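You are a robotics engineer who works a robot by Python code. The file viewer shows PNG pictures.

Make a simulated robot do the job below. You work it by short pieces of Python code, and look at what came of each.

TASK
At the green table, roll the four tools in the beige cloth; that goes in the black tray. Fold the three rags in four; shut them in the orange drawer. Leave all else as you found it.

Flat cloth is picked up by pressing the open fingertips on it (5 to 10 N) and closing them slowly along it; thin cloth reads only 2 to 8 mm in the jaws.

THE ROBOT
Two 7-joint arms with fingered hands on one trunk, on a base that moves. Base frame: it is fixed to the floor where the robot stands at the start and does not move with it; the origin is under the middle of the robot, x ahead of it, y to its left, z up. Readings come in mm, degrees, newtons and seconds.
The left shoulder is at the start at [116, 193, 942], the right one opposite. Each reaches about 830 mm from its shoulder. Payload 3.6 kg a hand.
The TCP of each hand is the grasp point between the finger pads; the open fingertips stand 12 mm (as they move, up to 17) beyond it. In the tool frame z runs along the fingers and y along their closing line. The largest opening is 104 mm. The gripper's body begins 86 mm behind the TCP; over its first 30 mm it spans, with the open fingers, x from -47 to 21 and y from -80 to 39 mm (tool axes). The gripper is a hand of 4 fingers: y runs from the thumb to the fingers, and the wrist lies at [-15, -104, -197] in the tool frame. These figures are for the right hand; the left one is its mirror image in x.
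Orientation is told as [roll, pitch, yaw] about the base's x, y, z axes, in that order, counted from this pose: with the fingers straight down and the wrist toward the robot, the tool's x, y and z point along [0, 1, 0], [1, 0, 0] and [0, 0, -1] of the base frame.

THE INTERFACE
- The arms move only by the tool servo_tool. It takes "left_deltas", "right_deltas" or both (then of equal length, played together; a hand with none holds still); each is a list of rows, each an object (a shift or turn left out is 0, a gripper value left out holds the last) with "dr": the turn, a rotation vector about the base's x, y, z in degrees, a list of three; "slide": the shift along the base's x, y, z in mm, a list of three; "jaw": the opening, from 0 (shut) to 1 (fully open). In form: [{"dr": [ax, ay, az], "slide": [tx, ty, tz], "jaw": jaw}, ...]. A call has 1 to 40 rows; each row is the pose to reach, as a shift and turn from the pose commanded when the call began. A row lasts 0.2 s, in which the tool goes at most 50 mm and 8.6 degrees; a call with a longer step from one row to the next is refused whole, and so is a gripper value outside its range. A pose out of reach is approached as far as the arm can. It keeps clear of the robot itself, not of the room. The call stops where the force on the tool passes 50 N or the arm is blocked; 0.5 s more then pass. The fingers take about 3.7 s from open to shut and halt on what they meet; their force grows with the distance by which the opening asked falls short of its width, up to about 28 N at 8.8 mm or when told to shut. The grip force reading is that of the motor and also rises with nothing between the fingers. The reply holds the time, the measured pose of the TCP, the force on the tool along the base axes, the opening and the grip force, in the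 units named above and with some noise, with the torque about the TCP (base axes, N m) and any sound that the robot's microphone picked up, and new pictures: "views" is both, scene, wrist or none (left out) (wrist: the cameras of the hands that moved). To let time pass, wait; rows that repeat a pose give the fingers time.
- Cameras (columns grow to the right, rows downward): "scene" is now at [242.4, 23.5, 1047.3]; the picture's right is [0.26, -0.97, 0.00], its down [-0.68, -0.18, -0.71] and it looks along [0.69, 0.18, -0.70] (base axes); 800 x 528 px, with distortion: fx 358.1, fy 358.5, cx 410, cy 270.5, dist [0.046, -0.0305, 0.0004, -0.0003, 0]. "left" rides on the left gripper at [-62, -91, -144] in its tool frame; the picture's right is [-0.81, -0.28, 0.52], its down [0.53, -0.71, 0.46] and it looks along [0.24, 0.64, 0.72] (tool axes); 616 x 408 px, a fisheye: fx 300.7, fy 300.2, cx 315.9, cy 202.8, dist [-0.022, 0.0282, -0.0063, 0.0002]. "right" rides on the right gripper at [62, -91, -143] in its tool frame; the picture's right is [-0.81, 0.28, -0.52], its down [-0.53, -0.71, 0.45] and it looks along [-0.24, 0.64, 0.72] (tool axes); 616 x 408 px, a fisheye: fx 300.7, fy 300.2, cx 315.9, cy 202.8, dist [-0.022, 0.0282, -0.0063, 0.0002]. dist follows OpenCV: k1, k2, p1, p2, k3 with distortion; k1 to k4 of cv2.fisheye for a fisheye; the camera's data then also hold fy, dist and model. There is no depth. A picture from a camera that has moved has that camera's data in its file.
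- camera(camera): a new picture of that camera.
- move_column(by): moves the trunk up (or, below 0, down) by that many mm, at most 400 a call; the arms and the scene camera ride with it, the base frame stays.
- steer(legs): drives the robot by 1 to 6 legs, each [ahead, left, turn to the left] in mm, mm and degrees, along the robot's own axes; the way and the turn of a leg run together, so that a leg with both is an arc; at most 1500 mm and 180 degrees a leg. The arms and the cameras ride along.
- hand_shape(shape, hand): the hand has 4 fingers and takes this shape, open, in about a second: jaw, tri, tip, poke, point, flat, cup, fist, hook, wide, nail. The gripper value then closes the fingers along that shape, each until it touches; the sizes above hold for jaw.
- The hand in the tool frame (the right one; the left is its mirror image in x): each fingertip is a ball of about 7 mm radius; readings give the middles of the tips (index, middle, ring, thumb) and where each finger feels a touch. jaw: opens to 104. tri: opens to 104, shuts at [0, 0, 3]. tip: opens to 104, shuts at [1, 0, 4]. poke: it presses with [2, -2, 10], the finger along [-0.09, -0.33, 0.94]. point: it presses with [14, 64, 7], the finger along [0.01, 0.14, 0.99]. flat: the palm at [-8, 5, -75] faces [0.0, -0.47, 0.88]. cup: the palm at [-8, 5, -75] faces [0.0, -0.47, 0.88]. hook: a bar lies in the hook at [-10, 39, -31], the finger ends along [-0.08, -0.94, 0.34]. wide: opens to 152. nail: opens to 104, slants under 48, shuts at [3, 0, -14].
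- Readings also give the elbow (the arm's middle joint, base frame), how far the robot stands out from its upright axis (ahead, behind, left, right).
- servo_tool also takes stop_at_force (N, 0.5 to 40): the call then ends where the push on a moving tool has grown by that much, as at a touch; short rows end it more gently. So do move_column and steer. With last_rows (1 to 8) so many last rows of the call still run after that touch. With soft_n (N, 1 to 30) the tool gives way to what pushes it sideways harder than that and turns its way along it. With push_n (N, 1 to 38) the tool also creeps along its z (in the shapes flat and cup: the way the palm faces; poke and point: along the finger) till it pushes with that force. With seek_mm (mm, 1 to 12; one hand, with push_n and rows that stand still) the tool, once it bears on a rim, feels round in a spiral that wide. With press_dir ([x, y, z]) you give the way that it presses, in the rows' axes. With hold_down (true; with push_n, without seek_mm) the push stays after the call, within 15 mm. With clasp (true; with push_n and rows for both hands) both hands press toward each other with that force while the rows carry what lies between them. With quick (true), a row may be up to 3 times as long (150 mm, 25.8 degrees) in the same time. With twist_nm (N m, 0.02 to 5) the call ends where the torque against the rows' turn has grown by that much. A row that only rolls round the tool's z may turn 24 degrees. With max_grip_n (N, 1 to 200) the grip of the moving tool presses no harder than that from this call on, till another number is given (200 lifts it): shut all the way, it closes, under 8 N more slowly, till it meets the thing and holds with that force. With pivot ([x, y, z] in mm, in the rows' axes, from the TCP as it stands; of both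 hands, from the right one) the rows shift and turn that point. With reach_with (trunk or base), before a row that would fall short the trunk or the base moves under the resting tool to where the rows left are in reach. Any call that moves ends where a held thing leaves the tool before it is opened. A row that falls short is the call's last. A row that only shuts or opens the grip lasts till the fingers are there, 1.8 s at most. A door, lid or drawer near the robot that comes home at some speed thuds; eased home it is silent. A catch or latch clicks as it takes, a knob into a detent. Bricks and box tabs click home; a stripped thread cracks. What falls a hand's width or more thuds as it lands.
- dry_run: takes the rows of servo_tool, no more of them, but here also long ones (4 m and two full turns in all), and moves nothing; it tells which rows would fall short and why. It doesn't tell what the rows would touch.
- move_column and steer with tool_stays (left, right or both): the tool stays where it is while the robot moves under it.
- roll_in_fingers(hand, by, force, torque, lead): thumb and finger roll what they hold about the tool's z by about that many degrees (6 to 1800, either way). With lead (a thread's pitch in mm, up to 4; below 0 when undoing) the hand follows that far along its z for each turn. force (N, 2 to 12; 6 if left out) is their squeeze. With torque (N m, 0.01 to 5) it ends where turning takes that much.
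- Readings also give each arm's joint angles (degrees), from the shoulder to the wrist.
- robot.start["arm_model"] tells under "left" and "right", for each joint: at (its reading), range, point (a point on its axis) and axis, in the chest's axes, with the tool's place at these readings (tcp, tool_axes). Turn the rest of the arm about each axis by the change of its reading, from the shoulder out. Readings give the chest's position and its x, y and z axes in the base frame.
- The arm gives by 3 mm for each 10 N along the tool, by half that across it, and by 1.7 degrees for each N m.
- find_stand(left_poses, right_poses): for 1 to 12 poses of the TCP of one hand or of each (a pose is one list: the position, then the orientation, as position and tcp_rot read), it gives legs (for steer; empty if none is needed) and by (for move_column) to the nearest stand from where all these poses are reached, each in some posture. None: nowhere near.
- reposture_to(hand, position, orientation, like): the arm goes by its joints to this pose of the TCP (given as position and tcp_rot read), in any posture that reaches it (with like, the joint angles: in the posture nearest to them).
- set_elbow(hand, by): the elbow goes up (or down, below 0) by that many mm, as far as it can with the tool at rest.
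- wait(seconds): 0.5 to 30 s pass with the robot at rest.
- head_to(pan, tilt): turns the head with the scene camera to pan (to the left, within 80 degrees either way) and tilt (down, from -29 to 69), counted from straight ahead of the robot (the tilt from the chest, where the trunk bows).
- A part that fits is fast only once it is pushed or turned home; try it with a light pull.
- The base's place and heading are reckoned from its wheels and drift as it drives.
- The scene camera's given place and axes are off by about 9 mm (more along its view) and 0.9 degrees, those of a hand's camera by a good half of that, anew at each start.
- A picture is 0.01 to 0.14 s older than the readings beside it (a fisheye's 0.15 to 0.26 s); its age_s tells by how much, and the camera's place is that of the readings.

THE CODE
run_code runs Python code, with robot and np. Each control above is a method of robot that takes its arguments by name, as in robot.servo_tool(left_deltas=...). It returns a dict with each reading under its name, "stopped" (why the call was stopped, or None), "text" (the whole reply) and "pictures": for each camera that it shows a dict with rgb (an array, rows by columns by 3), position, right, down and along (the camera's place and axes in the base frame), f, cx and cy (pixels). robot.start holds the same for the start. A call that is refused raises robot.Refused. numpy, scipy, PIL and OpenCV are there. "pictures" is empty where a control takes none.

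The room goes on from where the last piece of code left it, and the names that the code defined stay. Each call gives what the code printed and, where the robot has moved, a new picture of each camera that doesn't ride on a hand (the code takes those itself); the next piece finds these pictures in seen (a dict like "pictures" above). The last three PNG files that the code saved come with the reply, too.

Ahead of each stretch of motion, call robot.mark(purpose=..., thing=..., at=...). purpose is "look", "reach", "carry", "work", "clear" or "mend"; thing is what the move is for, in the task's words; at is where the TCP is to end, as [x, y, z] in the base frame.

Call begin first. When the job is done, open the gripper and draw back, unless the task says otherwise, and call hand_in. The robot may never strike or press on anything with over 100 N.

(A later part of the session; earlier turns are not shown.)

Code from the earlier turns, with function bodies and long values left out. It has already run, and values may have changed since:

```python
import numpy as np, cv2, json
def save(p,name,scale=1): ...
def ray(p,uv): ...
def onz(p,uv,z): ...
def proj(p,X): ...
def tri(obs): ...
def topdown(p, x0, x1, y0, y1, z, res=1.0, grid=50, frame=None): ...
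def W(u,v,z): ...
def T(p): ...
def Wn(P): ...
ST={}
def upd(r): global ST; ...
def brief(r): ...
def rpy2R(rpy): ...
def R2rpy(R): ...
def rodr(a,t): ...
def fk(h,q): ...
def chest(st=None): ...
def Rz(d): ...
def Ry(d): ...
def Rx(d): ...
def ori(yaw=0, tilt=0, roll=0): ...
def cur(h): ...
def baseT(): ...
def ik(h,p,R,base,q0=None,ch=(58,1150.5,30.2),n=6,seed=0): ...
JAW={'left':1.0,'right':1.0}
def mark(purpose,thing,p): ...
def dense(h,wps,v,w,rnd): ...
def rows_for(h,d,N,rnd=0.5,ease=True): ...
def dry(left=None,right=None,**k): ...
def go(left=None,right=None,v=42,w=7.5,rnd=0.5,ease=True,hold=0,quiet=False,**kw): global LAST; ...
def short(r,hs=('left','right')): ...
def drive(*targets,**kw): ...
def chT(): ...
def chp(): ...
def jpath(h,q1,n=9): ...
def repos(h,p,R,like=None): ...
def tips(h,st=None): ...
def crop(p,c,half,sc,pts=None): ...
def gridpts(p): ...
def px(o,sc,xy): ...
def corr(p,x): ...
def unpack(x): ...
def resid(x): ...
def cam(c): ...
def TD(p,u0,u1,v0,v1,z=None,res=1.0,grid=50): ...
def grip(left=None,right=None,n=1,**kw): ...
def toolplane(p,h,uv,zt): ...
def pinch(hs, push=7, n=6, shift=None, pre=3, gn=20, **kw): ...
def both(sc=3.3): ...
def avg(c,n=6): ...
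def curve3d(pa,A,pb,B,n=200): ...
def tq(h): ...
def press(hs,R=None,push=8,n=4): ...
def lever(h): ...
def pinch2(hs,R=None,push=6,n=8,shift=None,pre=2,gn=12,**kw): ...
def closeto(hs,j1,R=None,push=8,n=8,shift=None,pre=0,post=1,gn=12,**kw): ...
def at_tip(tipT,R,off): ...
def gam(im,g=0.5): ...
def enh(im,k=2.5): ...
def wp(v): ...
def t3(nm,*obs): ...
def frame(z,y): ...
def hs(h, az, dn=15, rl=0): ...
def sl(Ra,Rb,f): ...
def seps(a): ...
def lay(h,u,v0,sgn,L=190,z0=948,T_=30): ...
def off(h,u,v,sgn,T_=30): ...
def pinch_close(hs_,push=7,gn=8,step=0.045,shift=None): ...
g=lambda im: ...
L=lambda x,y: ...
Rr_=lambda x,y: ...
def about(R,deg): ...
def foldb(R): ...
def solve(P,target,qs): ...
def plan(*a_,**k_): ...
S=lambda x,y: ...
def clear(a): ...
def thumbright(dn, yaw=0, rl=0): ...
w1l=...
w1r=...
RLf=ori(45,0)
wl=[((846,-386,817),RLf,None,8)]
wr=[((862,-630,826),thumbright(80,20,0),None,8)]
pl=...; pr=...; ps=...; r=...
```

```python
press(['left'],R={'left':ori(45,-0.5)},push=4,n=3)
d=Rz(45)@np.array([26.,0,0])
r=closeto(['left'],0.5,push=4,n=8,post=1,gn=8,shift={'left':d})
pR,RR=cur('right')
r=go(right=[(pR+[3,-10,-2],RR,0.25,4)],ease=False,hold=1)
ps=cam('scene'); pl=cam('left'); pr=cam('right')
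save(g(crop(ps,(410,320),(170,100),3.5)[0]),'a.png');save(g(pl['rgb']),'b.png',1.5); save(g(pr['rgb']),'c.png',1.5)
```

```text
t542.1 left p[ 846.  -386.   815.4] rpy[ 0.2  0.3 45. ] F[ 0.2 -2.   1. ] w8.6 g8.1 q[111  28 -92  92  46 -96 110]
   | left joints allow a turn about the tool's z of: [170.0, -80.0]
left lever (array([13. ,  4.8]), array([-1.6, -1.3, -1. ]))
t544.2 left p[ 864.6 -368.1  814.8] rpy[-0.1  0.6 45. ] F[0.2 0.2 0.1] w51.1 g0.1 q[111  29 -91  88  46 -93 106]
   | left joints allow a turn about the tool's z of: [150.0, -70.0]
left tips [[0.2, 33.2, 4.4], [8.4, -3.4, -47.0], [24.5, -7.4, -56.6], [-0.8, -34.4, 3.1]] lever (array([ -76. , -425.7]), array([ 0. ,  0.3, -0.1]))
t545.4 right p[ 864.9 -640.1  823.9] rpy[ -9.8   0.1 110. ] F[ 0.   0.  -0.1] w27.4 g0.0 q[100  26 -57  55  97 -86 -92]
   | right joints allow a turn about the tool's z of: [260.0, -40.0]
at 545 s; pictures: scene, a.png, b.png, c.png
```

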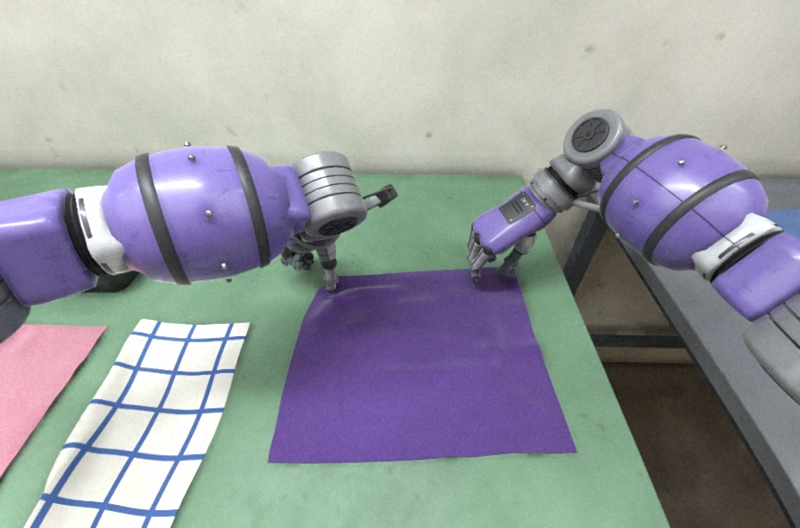

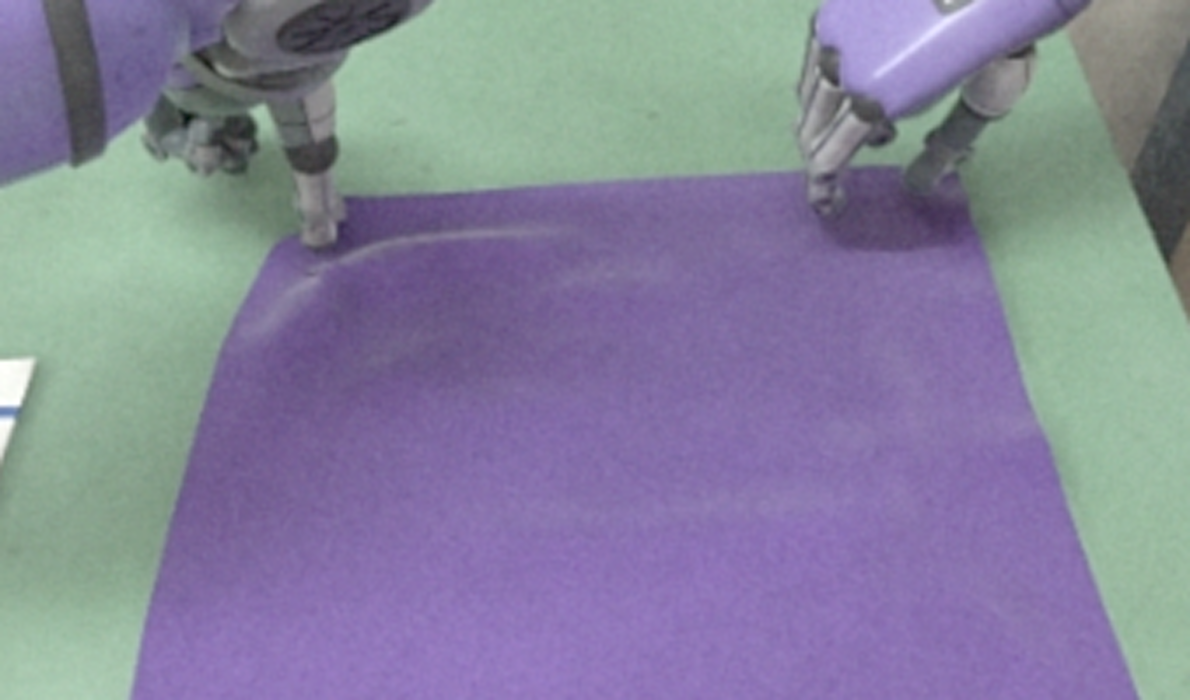

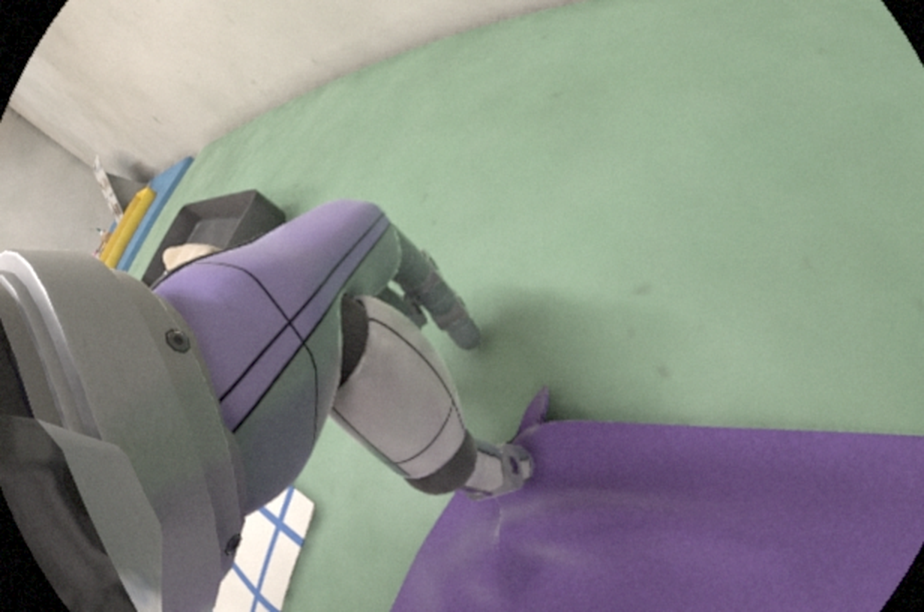

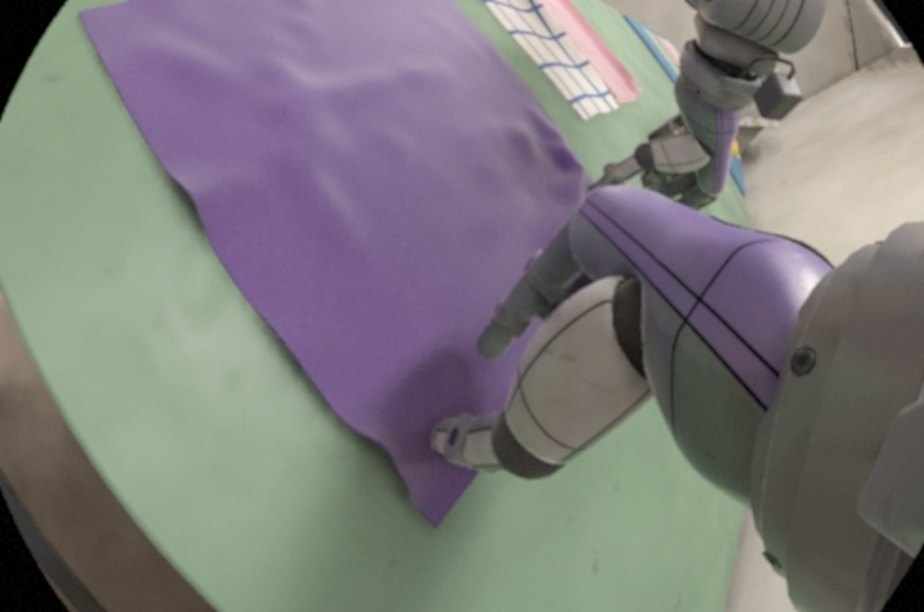

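```python
mark('clear','purple rag',(865,-368,870))
b=baseT()
wl=[((865,-368,835),ori(45,0),None,10),((862,-370,875),ori(25,0),None,20)]
wr=[((860,-640,860),cur('right')[1],0.4,18),((665,-530,920),ori(90,0),0.52,35)]
r=go(left=wl,right=wr)
ps=avg('scene',3); pl=avg('left',3); pr=avg('right',3)
save(g(TD(pl,760,920,-470,-310,z=803,res=0.2,grid=20)),'a.png');save(g(pl['rgb']),'b.png',1.7); save(g(pr['rgb']),'c.png',1.7)
```

```text
t547.9 left p[ 861.9 -370.1  875.4] rpy[ 0.3 -0.1 25.1] F[ 0.2 -0.2  0.1] w51.8 g0.0 q[117  36 -89  98  48 -87  88]
t547.9 right p[ 665.2 -530.3  920.2] rpy[-0.6 -0.  89.9] F[ 0.3 -0.  -0.3] w53.6 g0.0 q[ 98  39 -59 119  90 -76 -16]
   | left joints allow a turn about the tool's z of: [140.0, -100.0]
   | right joints allow a turn about the tool's z of: [160.0, -120.0]
at 548 s; pictures: scene, a.png, b.png, c.png
```

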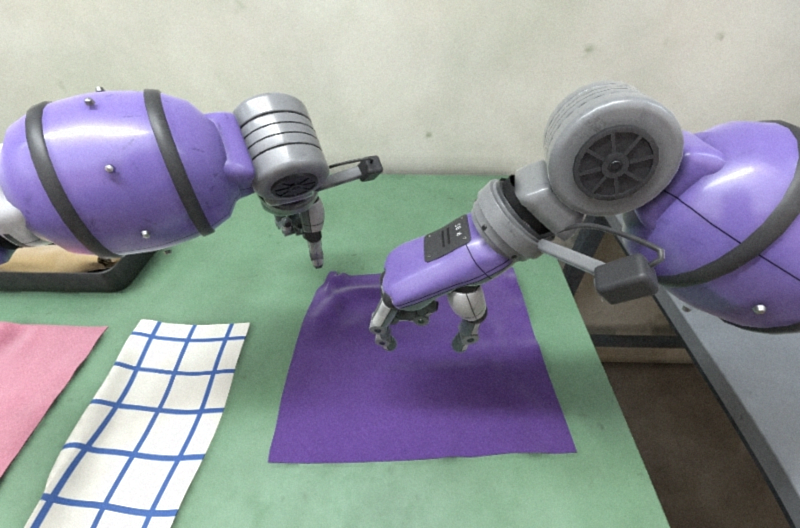

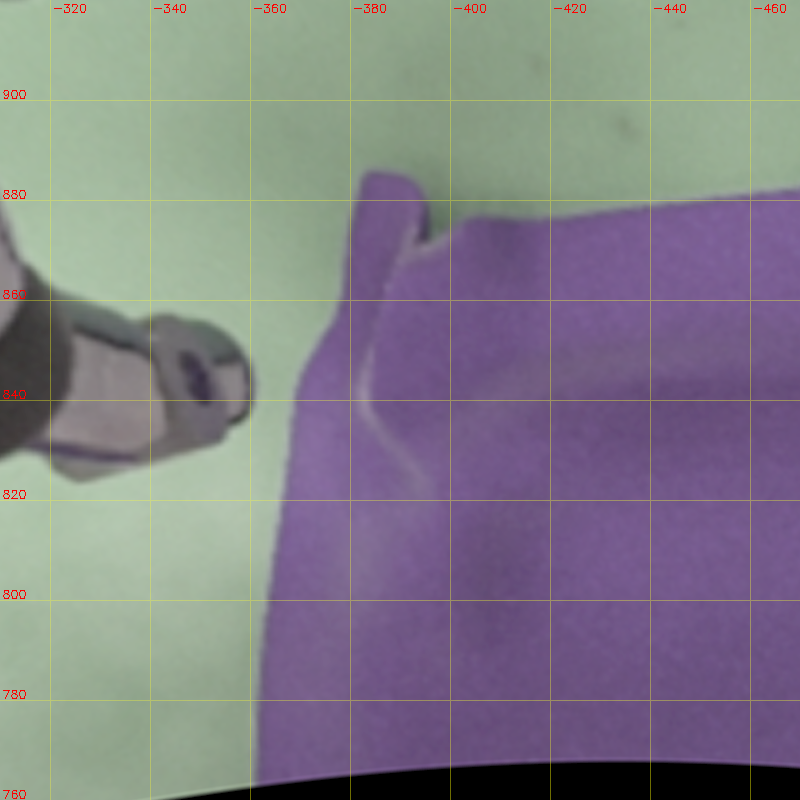

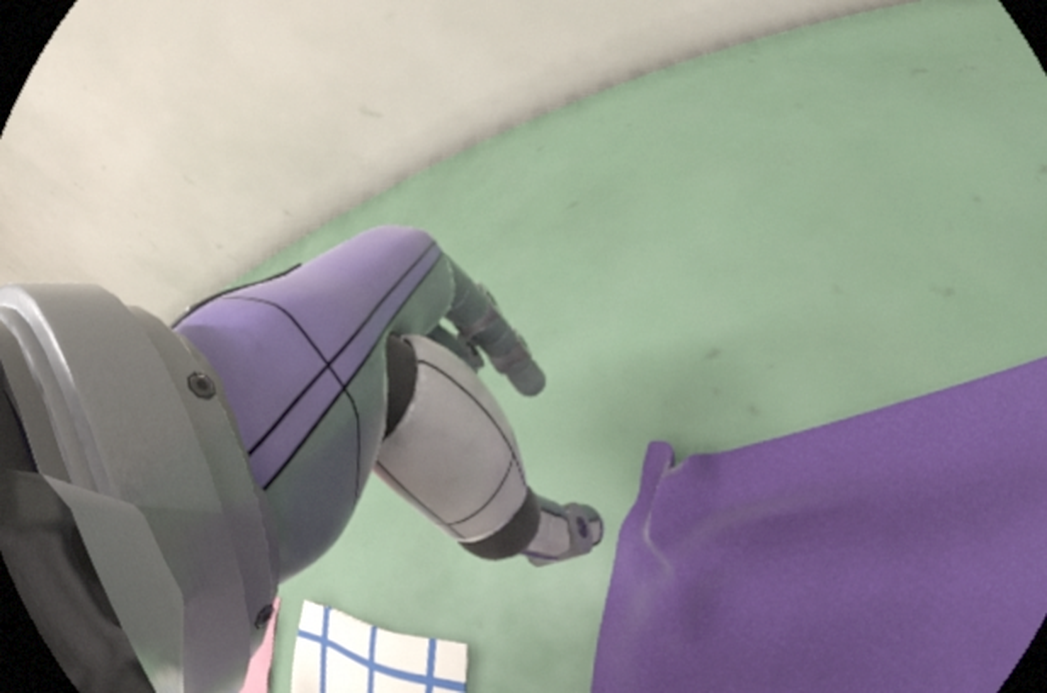

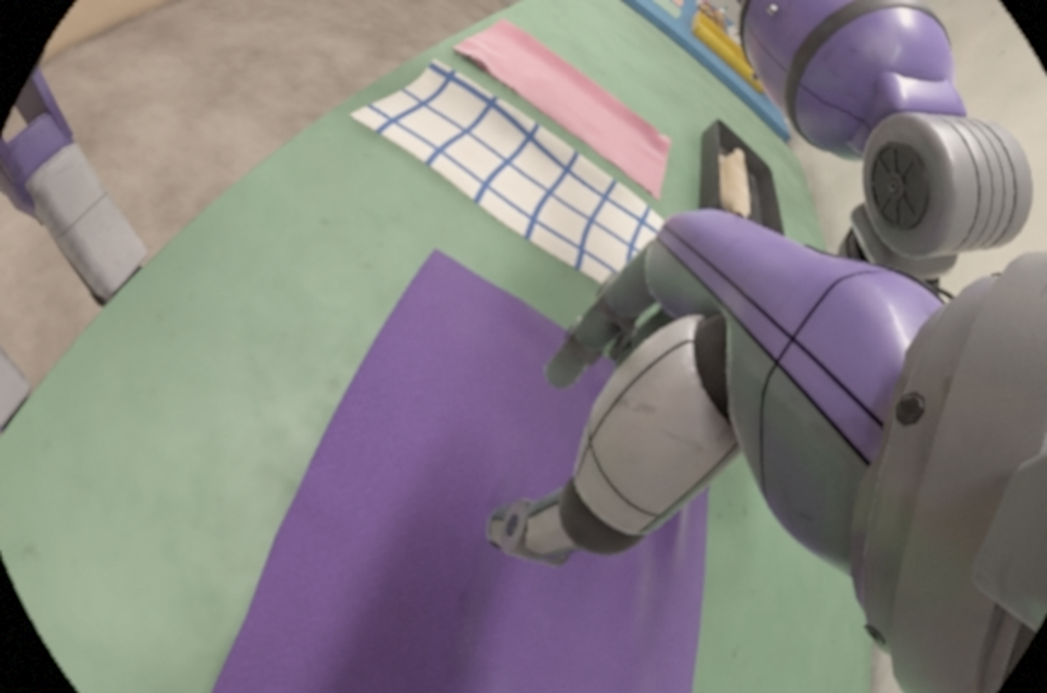

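```python
mark('reach','midline of the purple rag',(845,-520,815))
save(g(TD(ps,560,930,-720,-320,res=0.5)),'a.png')
wl=[((850,-440,915),ori(-35,0),0.52,30),((845,-517,915),ori(-90,0),0.52,30)]
print(clear(plan(wl)).min())
r=dry(left=wl)
if 'short' not in r['text']:
    r=go(left=wl)
    pl=avg('left',3); save(g(TD(pl,560,930,-720,-320,res=0.5)),'b.png')
```

```text
28.0
rows 17 every row is in reach
left fingertips at the last pose, as now bent (base frame): [[984.0, -219.0, 911.0], [980.0, -181.0, 962.0], [994.0, -173.0, 971.0], [961.0, -156.0, 912.0]]
t551.9 left p[ 844.3 -517.5  914.9] rpy[ -0.2  -0.2 -90.3] F[0.2 0.2 0.2] w52.9 g0.1 q[116  21 -78  65 108 -72 -50]
   | left joints allow a turn about the tool's z of: [30.0, -190.0]
at 552 s; pictures: scene, a.png, b.png
```

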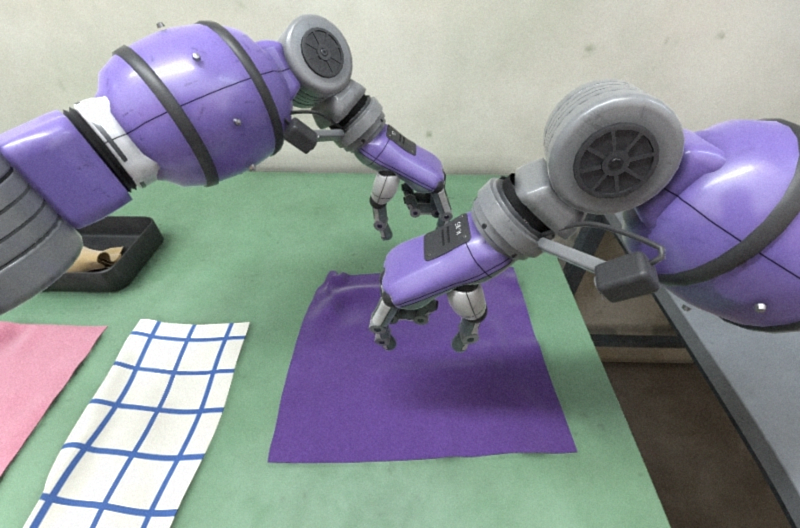

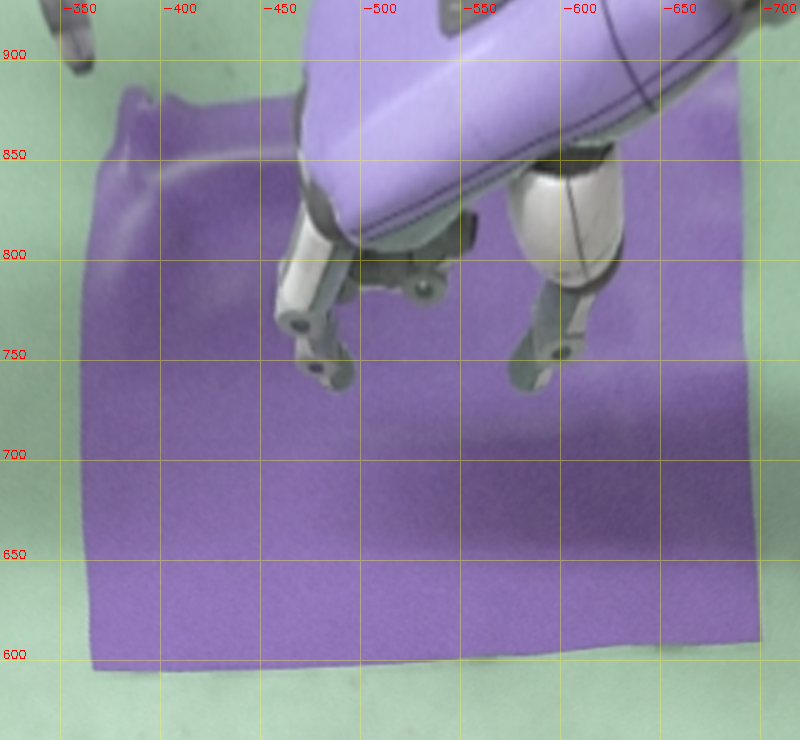

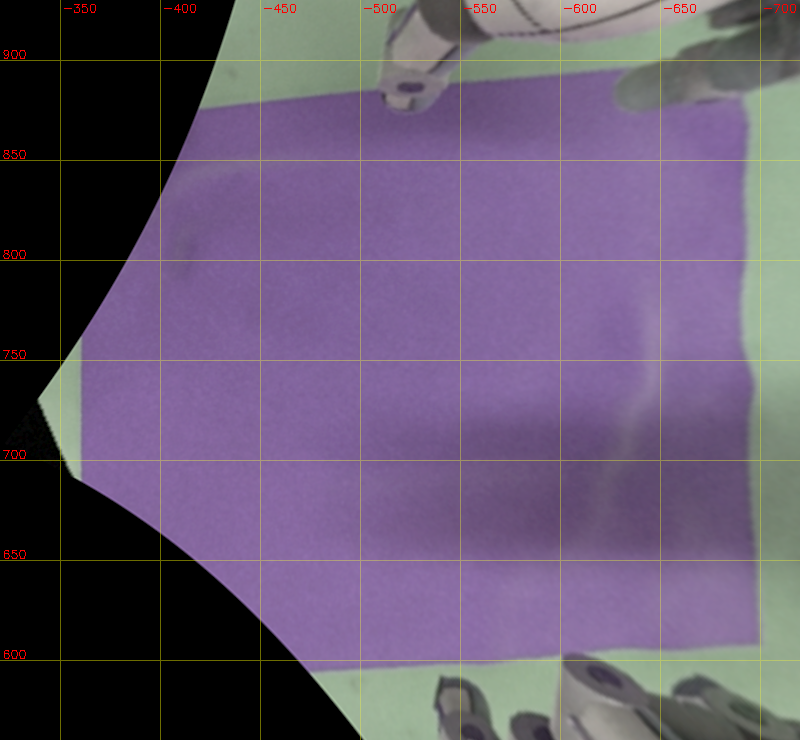

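```python
RP=ori(91.6,-0.8); RM=ori(-88.4,-0.8)
r=go(left=[((843,-525,850),RM,0.52,30),((843,-525,816),RM,0.52,14)],right=[((643,-530.5,850),RP,0.52,30),((643,-530.5,816),RP,0.52,14)])
press(['left','right'],R={'left':RM,'right':RP},push=8)
```

```text
t553.5 left p[ 843.7 -524.3  815.3] rpy[  0.2   1.3 -88.4] F[ 0.1 -0.3  0.2] w52.9 g0.0 q[108  19 -81  63 103 -64 -52]
t553.5 right p[ 642.9 -530.5  815.8] rpy[ 0.3  0.7 91.4] F[ 0.   0.1 -0.1] w53.6 g0.1 q[ 86  41 -65 120  79 -68 -22]
   | left joints allow a turn about the tool's z of: [30.0, -180.0]
   | right joints allow a turn about the tool's z of: [90.0, -180.0]
t554.5 left p[ 843.6 -524.6  812.5] rpy[ -0.2   0.3 -88.3] F[-0.3  0.1  7.9] w52.6 g0.1 q[107  19 -80  62 104 -64 -54]
t554.5 right p[ 642.7 -529.9  812.5] rpy[-0.3  0.4 91.8] F[-0.  -0.3  7.7] w53.3 g0.0 q[ 85  41 -66 120  79 -68 -23]
   | right_touch: [[2.7, 36.0, 11.9], -, -, -]
   | left joints allow a turn about the tool's z of: [30.0, -180.0]
   | right joints allow a turn about the tool's z of: [90.0, -180.0]
left lever (array([-3.1,  5.6]), array([-0.3, -0.2, -7.9]))
right lever (array([ 0.5, 30.2]), array([-0. , -0.4, -7.7]))
at 554 s; pictures: scene
```

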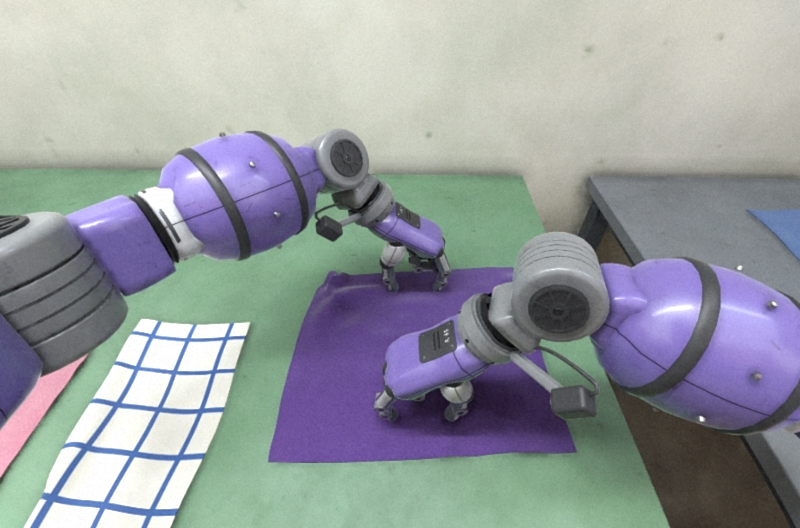

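```python
press(['right'],R={'right':ori(91.8,0.15)},push=8,n=3)
```

```text
t555.3 right p[ 643.1 -530.4  812.7] rpy[ 0.   0.  91.7] F[ 0.7 -1.1  8.3] w53.6 g0.0 q[ 85  41 -65 120  79 -67 -23]
   | right_touch: [[3.7, 37.6, 11.8], -, -, -]
   | right joints allow a turn about the tool's z of: [90.0, -180.0]
right lever (array([ 0.9, 30.1]), array([-0.6, -1.1, -8.3]))
at 555 s; pictures: scene
```

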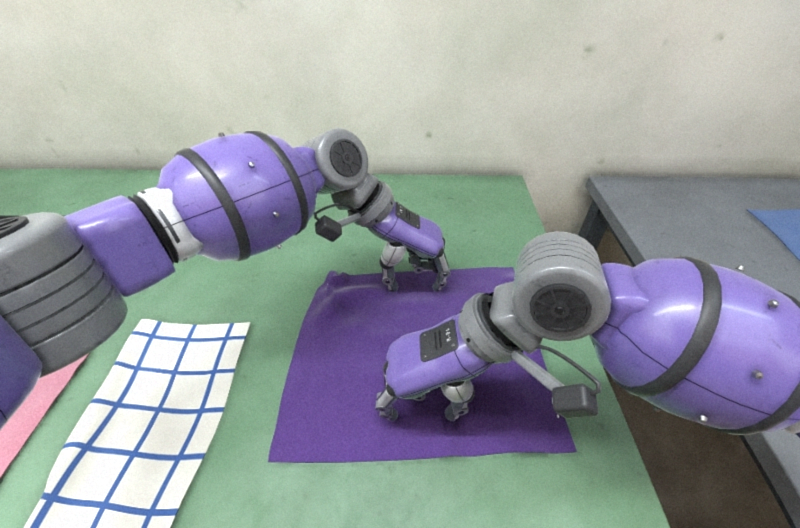

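```python
print(cur('left'), cur('right'), JAW, baseT())
print(lever('left'), lever('right'))
```

```text
(array([ 843.2 , -524.83,  813.  ]), array([[ 1.  ,  0.03, -0.  ],
       [ 0.03, -1.  , -0.  ],
       [-0.  ,  0.  , -1.  ]])) (array([ 643.08, -530.4 ,  812.7 ]), array([[-1.  , -0.03,  0.  ],
       [-0.03,  1.  ,  0.  ],
       [ 0.  ,  0.  , -1.  ]])) {'left': 0.52, 'right': 0.52} [ 249.92 -515.15    0.2 ]
(array([-2.9, 29.2]), array([-1.2, -1. , -8. ])) (array([ 0.9, 30.1]), array([-0.6, -1.1, -8.3]))
at 555 s; pictures: none, as the robot has not moved
```

```python
mark('work','purple rag',(743,-527,812))
print(ST['left_fingertips'],ST['right_fingertips'],ST['left_tcp_rot'],ST['right_tcp_rot'])
print({k:ST[k] for k in ST if 'touch' in k})
press(['left','right'],R={'left':ori(-88.3,0.2),'right':ori(91.7,0.6)},push=8,n=3)
```

```text
[[0.2, 34.0, 3.1], [8.4, -3.4, -47.0], [24.5, -7.4, -56.6], [-0.7, -35.3, 2.6]] [[0.1, 34.2, 3.9], [-8.8, -3.6, -46.9], [-24.5, -7.3, -54.8], [-0.5, -35.2, 3.2]] [-0.2, 0.0, -67.9] [0.0, 0.0, 112.2]
{'right_touch': [[3.7, 37.6, 11.8], None, None, None]}
t556.4 left p[ 843.4 -524.6  812.7] rpy[ -0.    0.1 -88.3] F[-0.4  1.6  7.6] w53.3 g0.1 q[107  19 -80  62 104 -63 -54]
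t556.4 right p[ 642.9 -530.3  812.9] rpy[ 0.4  0.  91.6] F[-0.5  0.8  9.3] w56.2 g0.1 q[ 85  41 -65 119  80 -67 -23]
   | left joints allow a turn about the tool's z of: [30.0, -180.0]
   | right joints allow a turn about the tool's z of: [90.0, -180.0]
left lever (array([-2.4, 19.7]), array([-0.3, -1.6, -7.6]))
right lever (array([  3.9, -35.1]), array([ 0.6,  0.9, -9.3]))
at 556 s; pictures: scene
```

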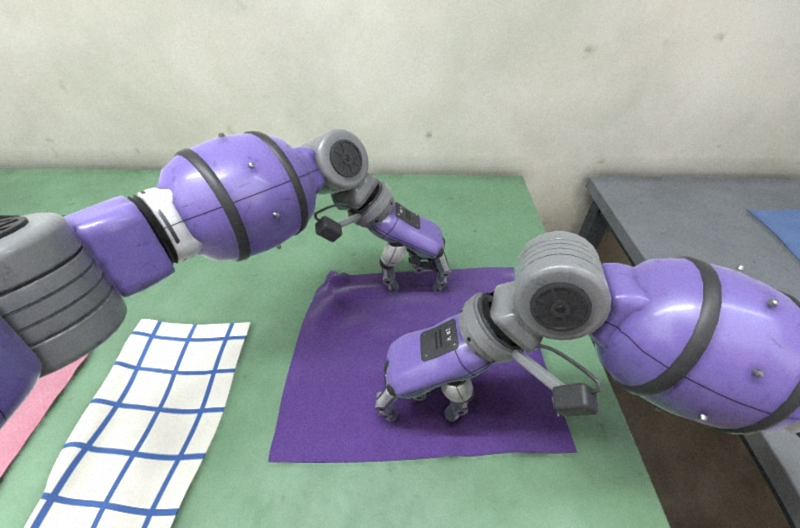

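```python
press(['left','right'],R={'left':ori(-88.3,0.25),'right':ori(91.7,0.1)},push=8,n=3)
print(ST['left_fingertips'],ST['right_fingertips'])
print({k:ST[k] for k in ST if 'touch' in k})
```

```text
t557.5 left p[ 843.5 -524.7  813. ] rpy[  0.1   0.3 -88.2] F[-0.   0.4  7.7] w54.0 g7.4 q[107  19 -80  63 103 -63 -53]
t557.5 right p[ 643.  -531.1  812.5] rpy[-0.4  0.  92. ] F[-0.3 -1.9  8. ] w38.5 g1.2 q[ 85  41 -65 120  79 -67 -24]
   | left joints allow a turn about the tool's z of: [30.0, -180.0]
   | right joints allow a turn about the tool's z of: [90.0, -180.0]
left lever (array([ -5.6, -12.9]), array([-0. , -0.5, -7.7]))
right lever (array([  0.2, -28.2]), array([ 0.3, -1.9, -8. ]))
[[0.2, 33.7, 4.8], [9.0, -2.9, -46.9], [24.5, -7.4, -56.6], [0.5, -34.4, 2.7]] [[-0.8, 24.0, 2.9], [-8.5, -2.6, -53.3], [-24.3, -6.6, -61.4], [0.8, -25.8, 2.8]]
{}
at 558 s; pictures: scene
```

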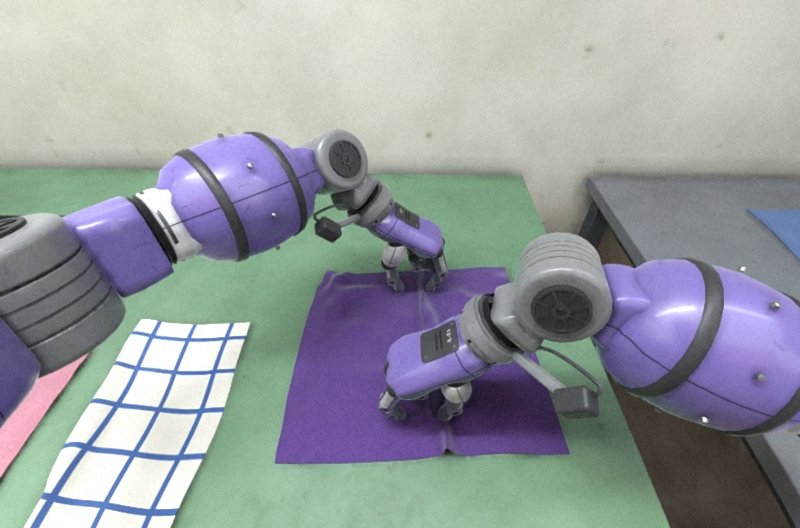

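```python
r=robot.camera(camera='scene'); print(r['text'][:1500])
pl=cam('left');pr=cam('right');ps=cam('scene')
save(g(pl['rgb']),'l.png',1.3);save(g(pr['rgb']),'r.png',1.3);save(TD(ps,560,940,-740,-320,res=0.5),'td.png',1)
```

```text
taken
at 558 s; pictures: l.png, r.png, td.png
```

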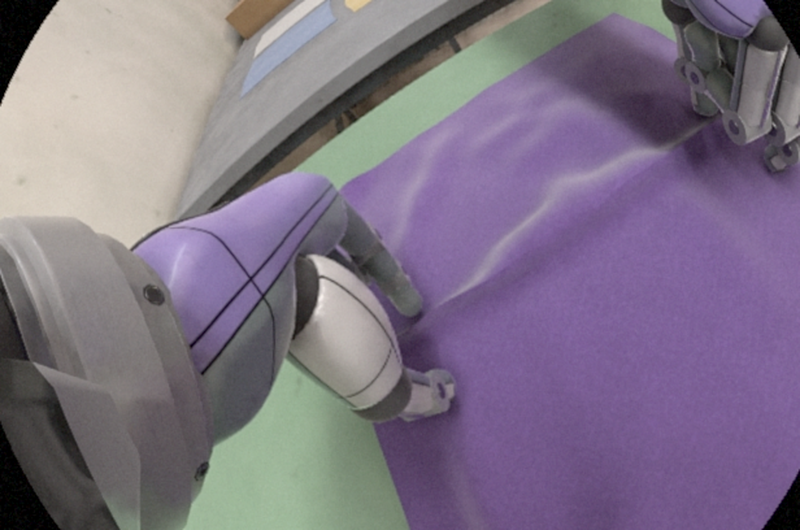

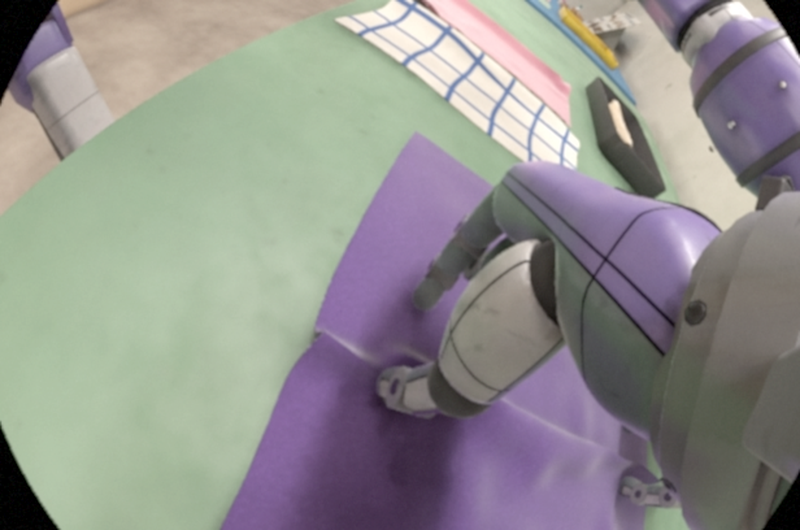

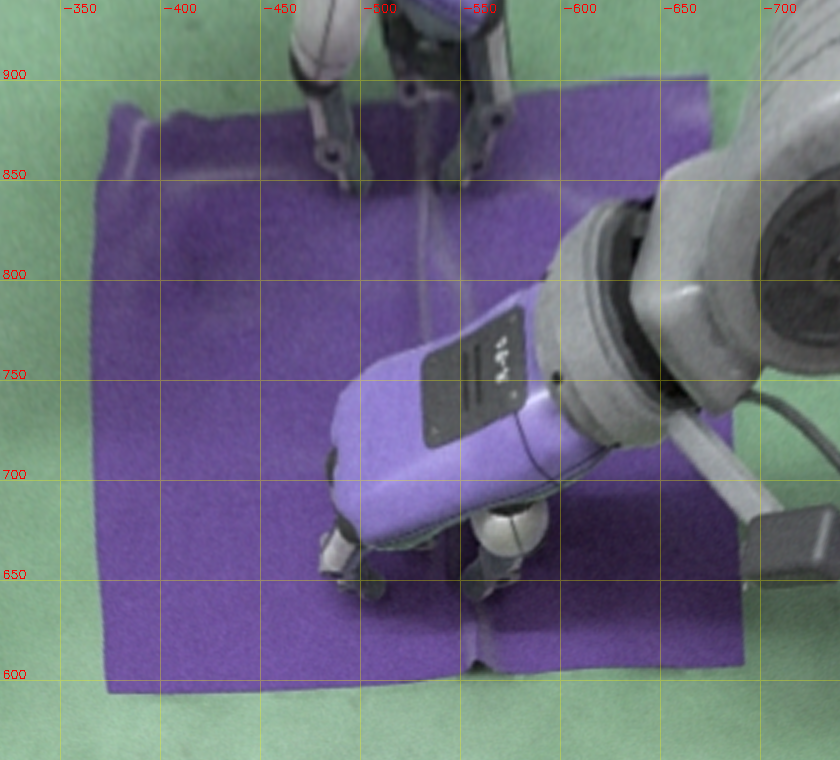

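```python
JAW['left']=0.37;JAW['right']=0.37
ok=pinch_close(['left','right'],push=7.5);print(ok)
ps=cam('scene');save(TD(ps,560,940,-740,-320,res=0.5),'td.png',1)
```

```text
t561.8 left p[ 843.7 -524.8  811.5] rpy[  0.1  -0.3 -88.2] F[ 0.1 -0.6  7.7] w11.9 g8.0 q[106  19 -79  62 104 -63 -54]
t561.8 right p[ 643.2 -530.4  811.5] rpy[-0.5 -0.4 92. ] F[ 0.3 -0.5  8.2] w11.9 g7.3 q[ 85  41 -65 120  79 -67 -24]
   | left joints allow a turn about the tool's z of: [30.0, -180.0]
   | right joints allow a turn about the tool's z of: [90.0, -180.0]
left tips [[-1.8, 8.2, 2.8], [8.5, -2.4, -58.9], [24.8, -3.8, -66.2], [-0.9, -7.6, 0.7]] lever (array([-2.5, -1.9]), array([ 0.1,  0.6, -7.7]))
right tips [[2.8, 7.3, 2.0], [-8.4, -1.1, -59.0], [-24.8, -4.2, -66.6], [-0.1, -7.8, 1.5]] lever (array([ 8.5, -2.6]), array([-0.4, -0.5, -8.2]))
True
at 562 s; pictures: scene, td.png
```

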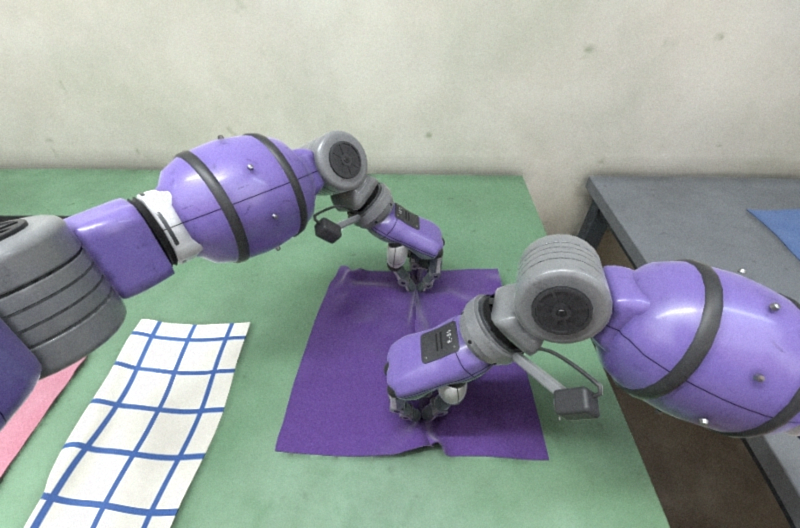

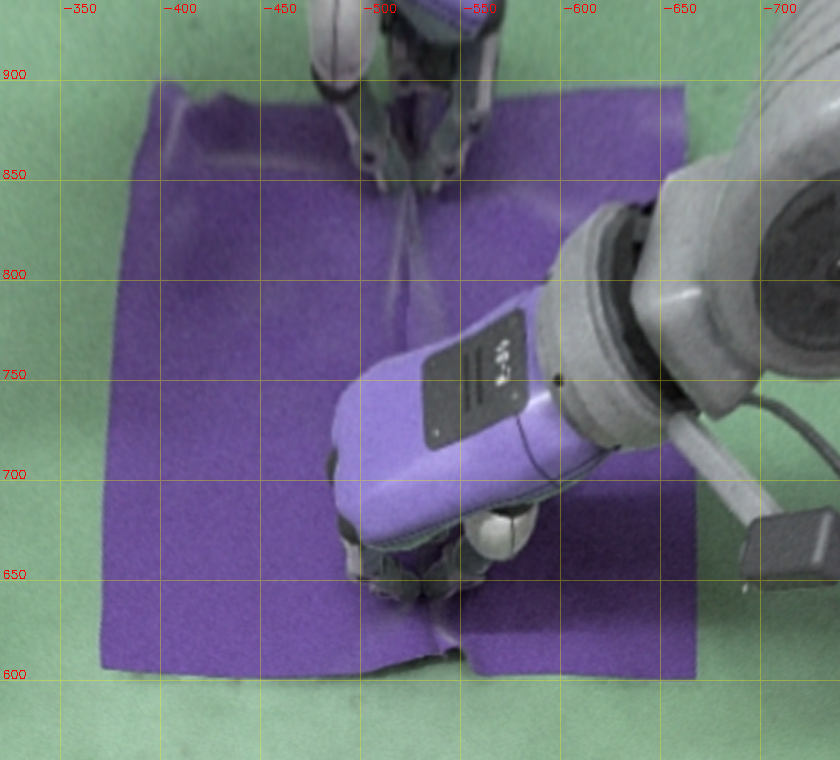

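```python
mark('mend','purple rag',(643,-530,812))
JAW['right']=0.02
r=closeto(['right'],0.26,R={'right':ori(91.7,1.2)},push=5,n=5,shift={'right':(0,12.5,0)},pre=1,post=1,gn=8)
press(['right'],R={'right':ori(91.7,-1.2)},push=7.5,n=3)
ps=cam('scene');save(TD(ps,560,940,-740,-320,res=0.5),'td.png',1)
```

```text
t563.6 right p[ 642.7 -519.2  813. ] rpy[ 0.4 -0.7 91.5] F[ 0.2 -1.2  4.3] w27.7 g0.1 q[ 85  39 -65 119  79 -67 -22]
   | right joints allow a turn about the tool's z of: [90.0, -180.0]
right tips [[1.3, 18.9, 2.8], [-7.3, -3.2, -49.0], [-24.6, -7.2, -56.9], [-0.5, -19.5, 3.1]] lever (array([  0.8, -16.7]), array([-0.1, -1.2, -4.3]))
t565.2 right p[ 642.3 -516.8  813.5] rpy[-0.   0.4 91.8] F[0.2 1.6 8.6] w27.4 g0.0 q[ 86  38 -66 119  78 -68 -21]
   | right joints allow a turn about the tool's z of: [90.0, -180.0]
right lever (array([-0.1, 14.2]), array([-0.2,  1.6, -8.6]))
at 565 s; pictures: scene, td.png
```

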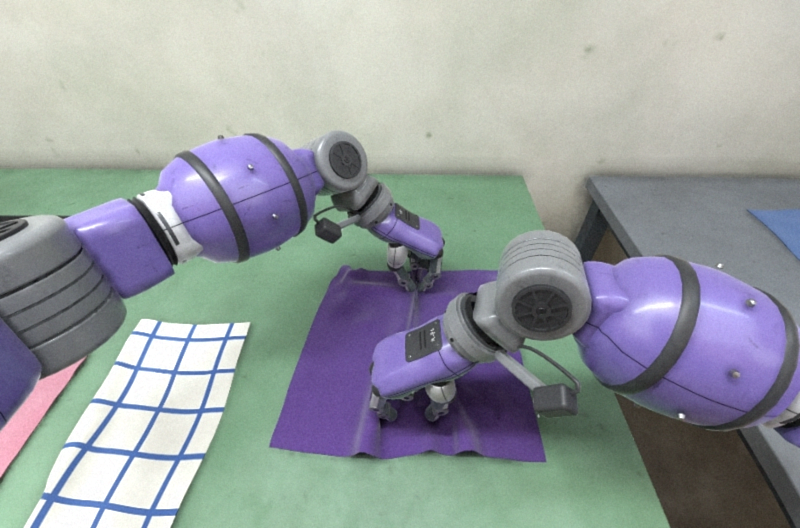

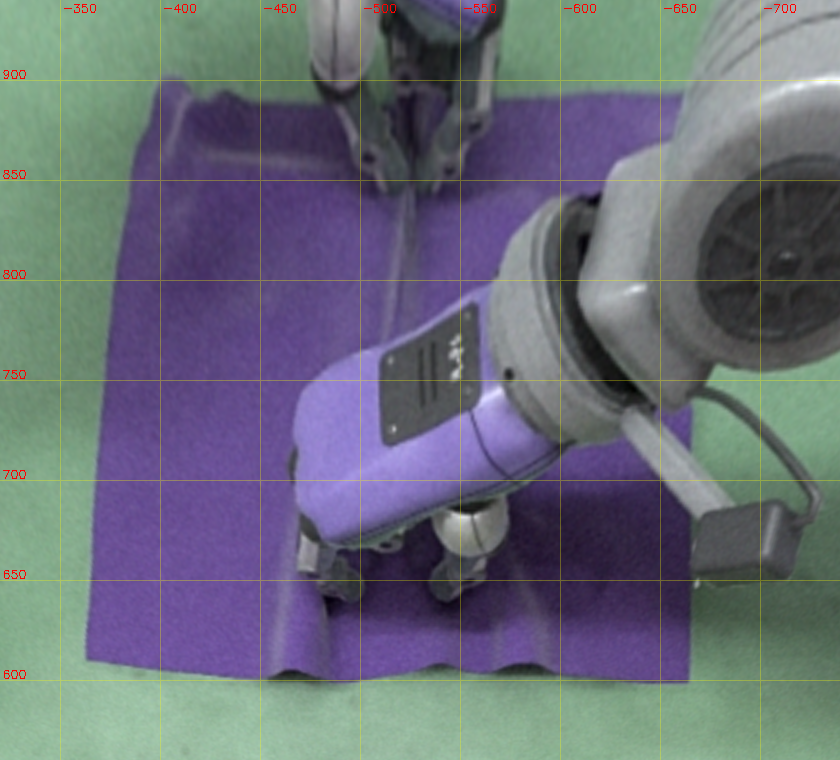

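```python
mark('work','purple rag',(643,-524,812))
ok=pinch_close(['right'],push=7.5,shift={'right':(0,-7,0)});print(ok)
ps=cam('scene');save(TD(ps,560,940,-740,-320,res=0.5),'td.png',1)
pr=cam('right');save(g(pr['rgb']),'r.png',1.3)
```

```text
t567.1 right p[ 642.9 -523.9  811.4] rpy[-0.   0.4 91.8] F[0.9 2.1 7.8] w11.5 g8.4 q[ 85  40 -66 119  78 -68 -22]
   | right_touch: [[3.9, 6.6, 10.8], -, -, -]
   | right joints allow a turn about the tool's z of: [90.0, -180.0]
right tips [[2.2, 5.9, 2.0], [-8.1, -2.1, -59.6], [-25.2, -4.1, -65.8], [-0.3, -9.1, 1.2]] lever (array([6.5, 4.8]), array([-1. ,  2. , -7.8]))
True
at 567 s; pictures: scene, td.png, r.png
```

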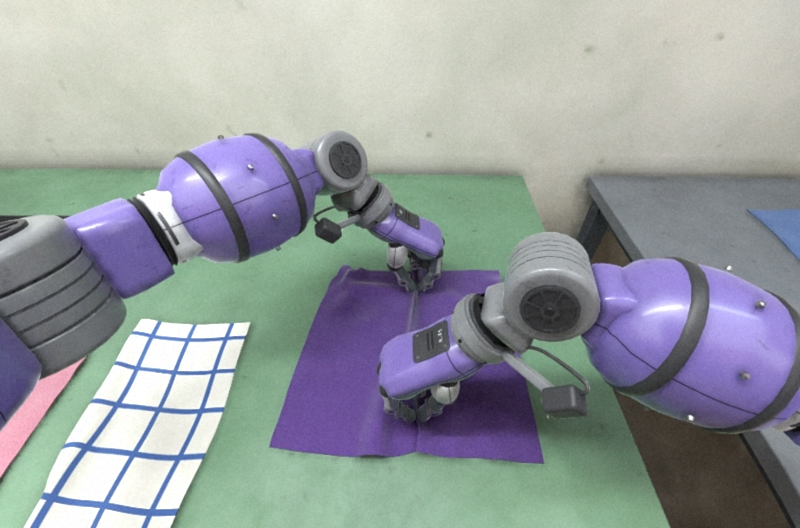

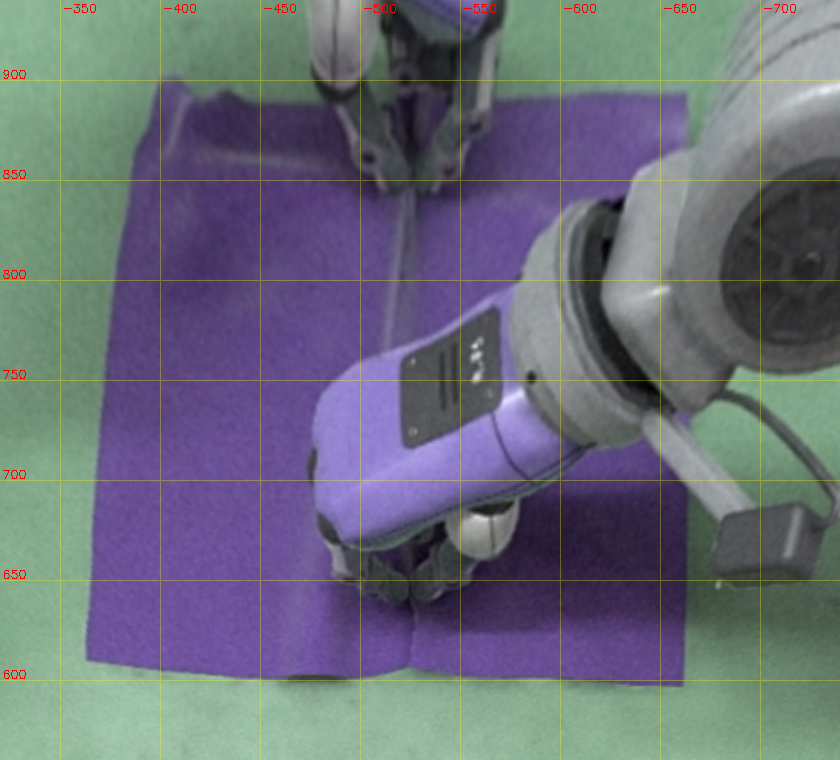

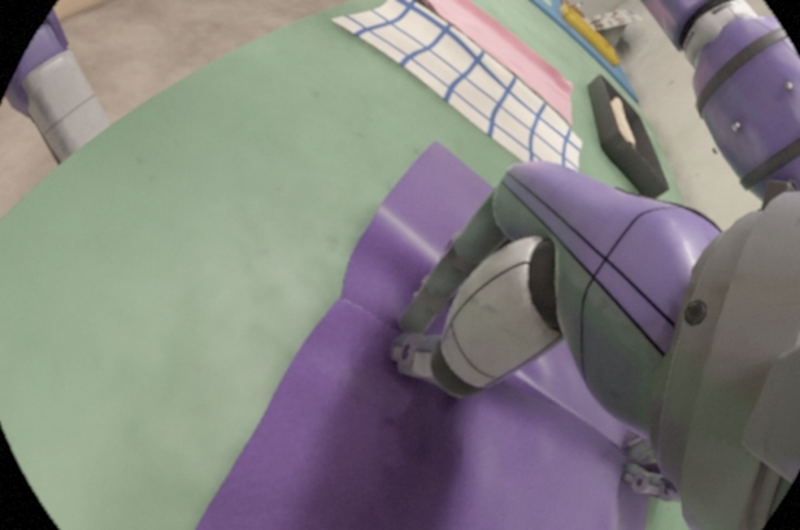

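```python
mark('work','purple rag',(743,-524,980))
pl_,Rl=cur('left');pr_,Rr=cur('right')
r=go(left=[(pl_+[0,0,12],ori(-90),None,5),((843,-524,860),None,None,12)],right=[(pr_+[0,0,12],ori(90),None,5),((643,-524,860),None,None,12)])
```

```text
t568.8 left p[ 843.3 -523.3  855.7] rpy[  0.1   0.3 -89.7] F[0. 0. 0.] w10.1 g8.3 q[110  20 -78  65 104 -68 -52]
t568.8 right p[ 642.5 -525.9  856.2] rpy[ 0.   0.6 90. ] F[ 0.3 -0.1 -0.3] w11.5 g8.1 q[ 89  40 -62 122  81 -72 -16]
   | left joints allow a turn about the tool's z of: [30.0, -190.0]
   | right joints allow a turn about the tool's z of: [150.0, -180.0]
at 569 s; pictures: scene
```

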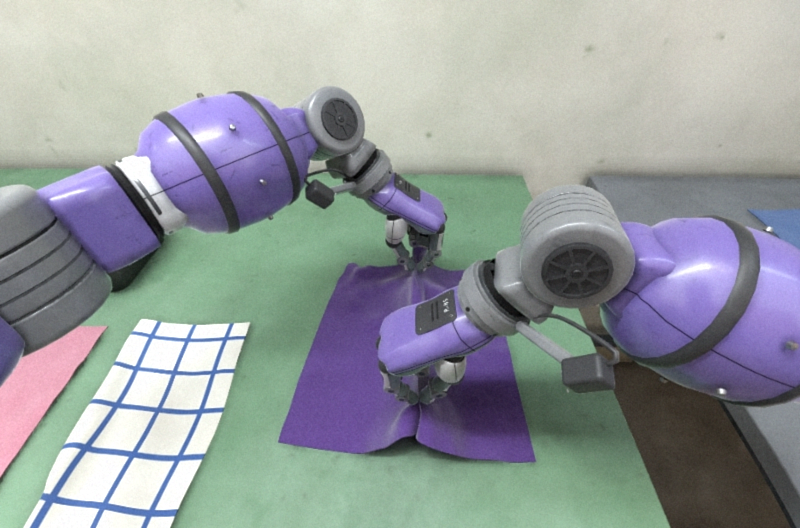

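```python
Lw=[((843,-524,975),ori(-90),None,28)]+lay('left',843,-524,1)+off('left',843,-524+190,1)
Rw=[((643,-524,975),ori(90),None,28)]+lay('right',643,-524,1)+off('right',643,-524+190,1)
r=dry(left=Lw,right=Rw); print(r['text'] if isinstance(r,dict) else r)
print(clear(plan(Lw,Rw)))
```

```text
rows 24 every row is in reach
left fingertips at the last pose, as now bent (base frame): [[901.0, -7.0, 883.0], [903.0, 15.0, 942.0], [918.0, 24.0, 949.0], [896.0, 7.0, 882.0]]
right fingertips at the last pose, as now bent (base frame): [[708.0, -63.0, 882.0], [717.0, -58.0, 944.0], [733.0, -53.0, 951.0], [716.0, -77.0, 886.0]]
every row is in reach
left fingertips at the last pose, as now bent (base frame): [[901.0, -7.0, 883.0], [903.0, 15.0, 942.0], [918.0, 24.0, 949.0], [896.0, 7.0, 882.0]]
right fingertips at the last pose, as now bent (base frame): [[708.0, -63.0, 882.0], [717.0, -58.0, 944.0], [733.0, -53.0, 951.0], [716.0, -77.0, 886.0]]
[96. 96. 96. 96. 96. 96. 96. 96. 96. 96. 96. 96. 96. 96. 96. 96. 96. 96. 96. 96. 96. 96. 96. 96.]
at 569 s; pictures: scene
```

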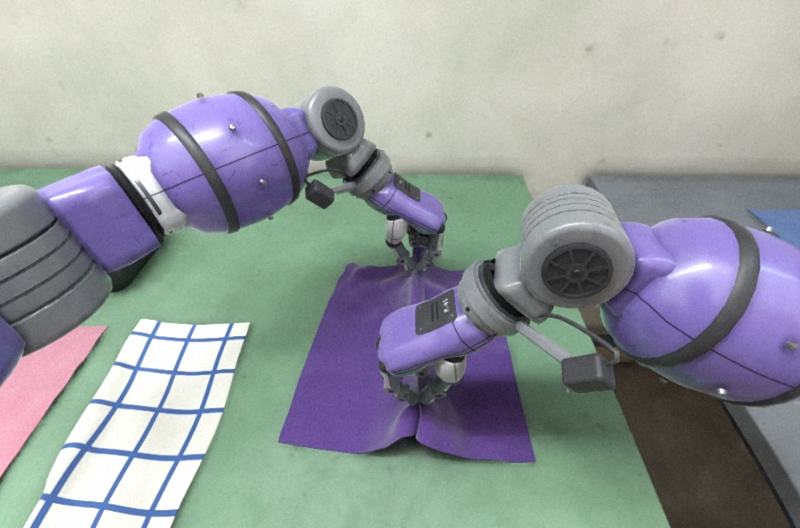

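```python
mark('work','purple rag',(743,-524,992))
r=go(left=[((843,-524,992),ori(-90),None,26)],right=[((643,-524,992),ori(90),None,26)])
if not r['stopped']:
    mark('carry','purple rag',(618,-550,992))
    r=drive((124,-541,0.2))
```

```text
t570.9 left p[ 842.4 -524.4  991.4] rpy[ -0.4   0.4 -90.2] F[ 0.1 -0.  -0.1] w10.1 g8.2 q[123  18 -73  62 109 -80 -46]
t570.9 right p[ 643.  -523.7  991.7] rpy[-0.   0.1 90.1] F[ 0.2  0.2 -0.5] w11.5 g8.2 q[106  36 -54 121  97 -83  -8]
   | left joints allow a turn about the tool's z of: [30.0, -180.0]
   | right joints allow a turn about the tool's z of: [180.0, -170.0]
base [ 123.9 -541.8    0.1]
t572.9 left p[ 715.  -549.1  991.9] rpy[  0.   -0.2 -90.2] F[ 0.  -0.2  0. ] w10.1 g7.9 q[122  18 -73  63 109 -79 -46]
t572.9 right p[ 515.6 -548.5  992.3] rpy[-0.1  0.1 90. ] F[-0.1  0.  -0.3] w11.5 g7.7 q[106  36 -54 121  97 -83  -8]
at 574 s; pictures: scene
```

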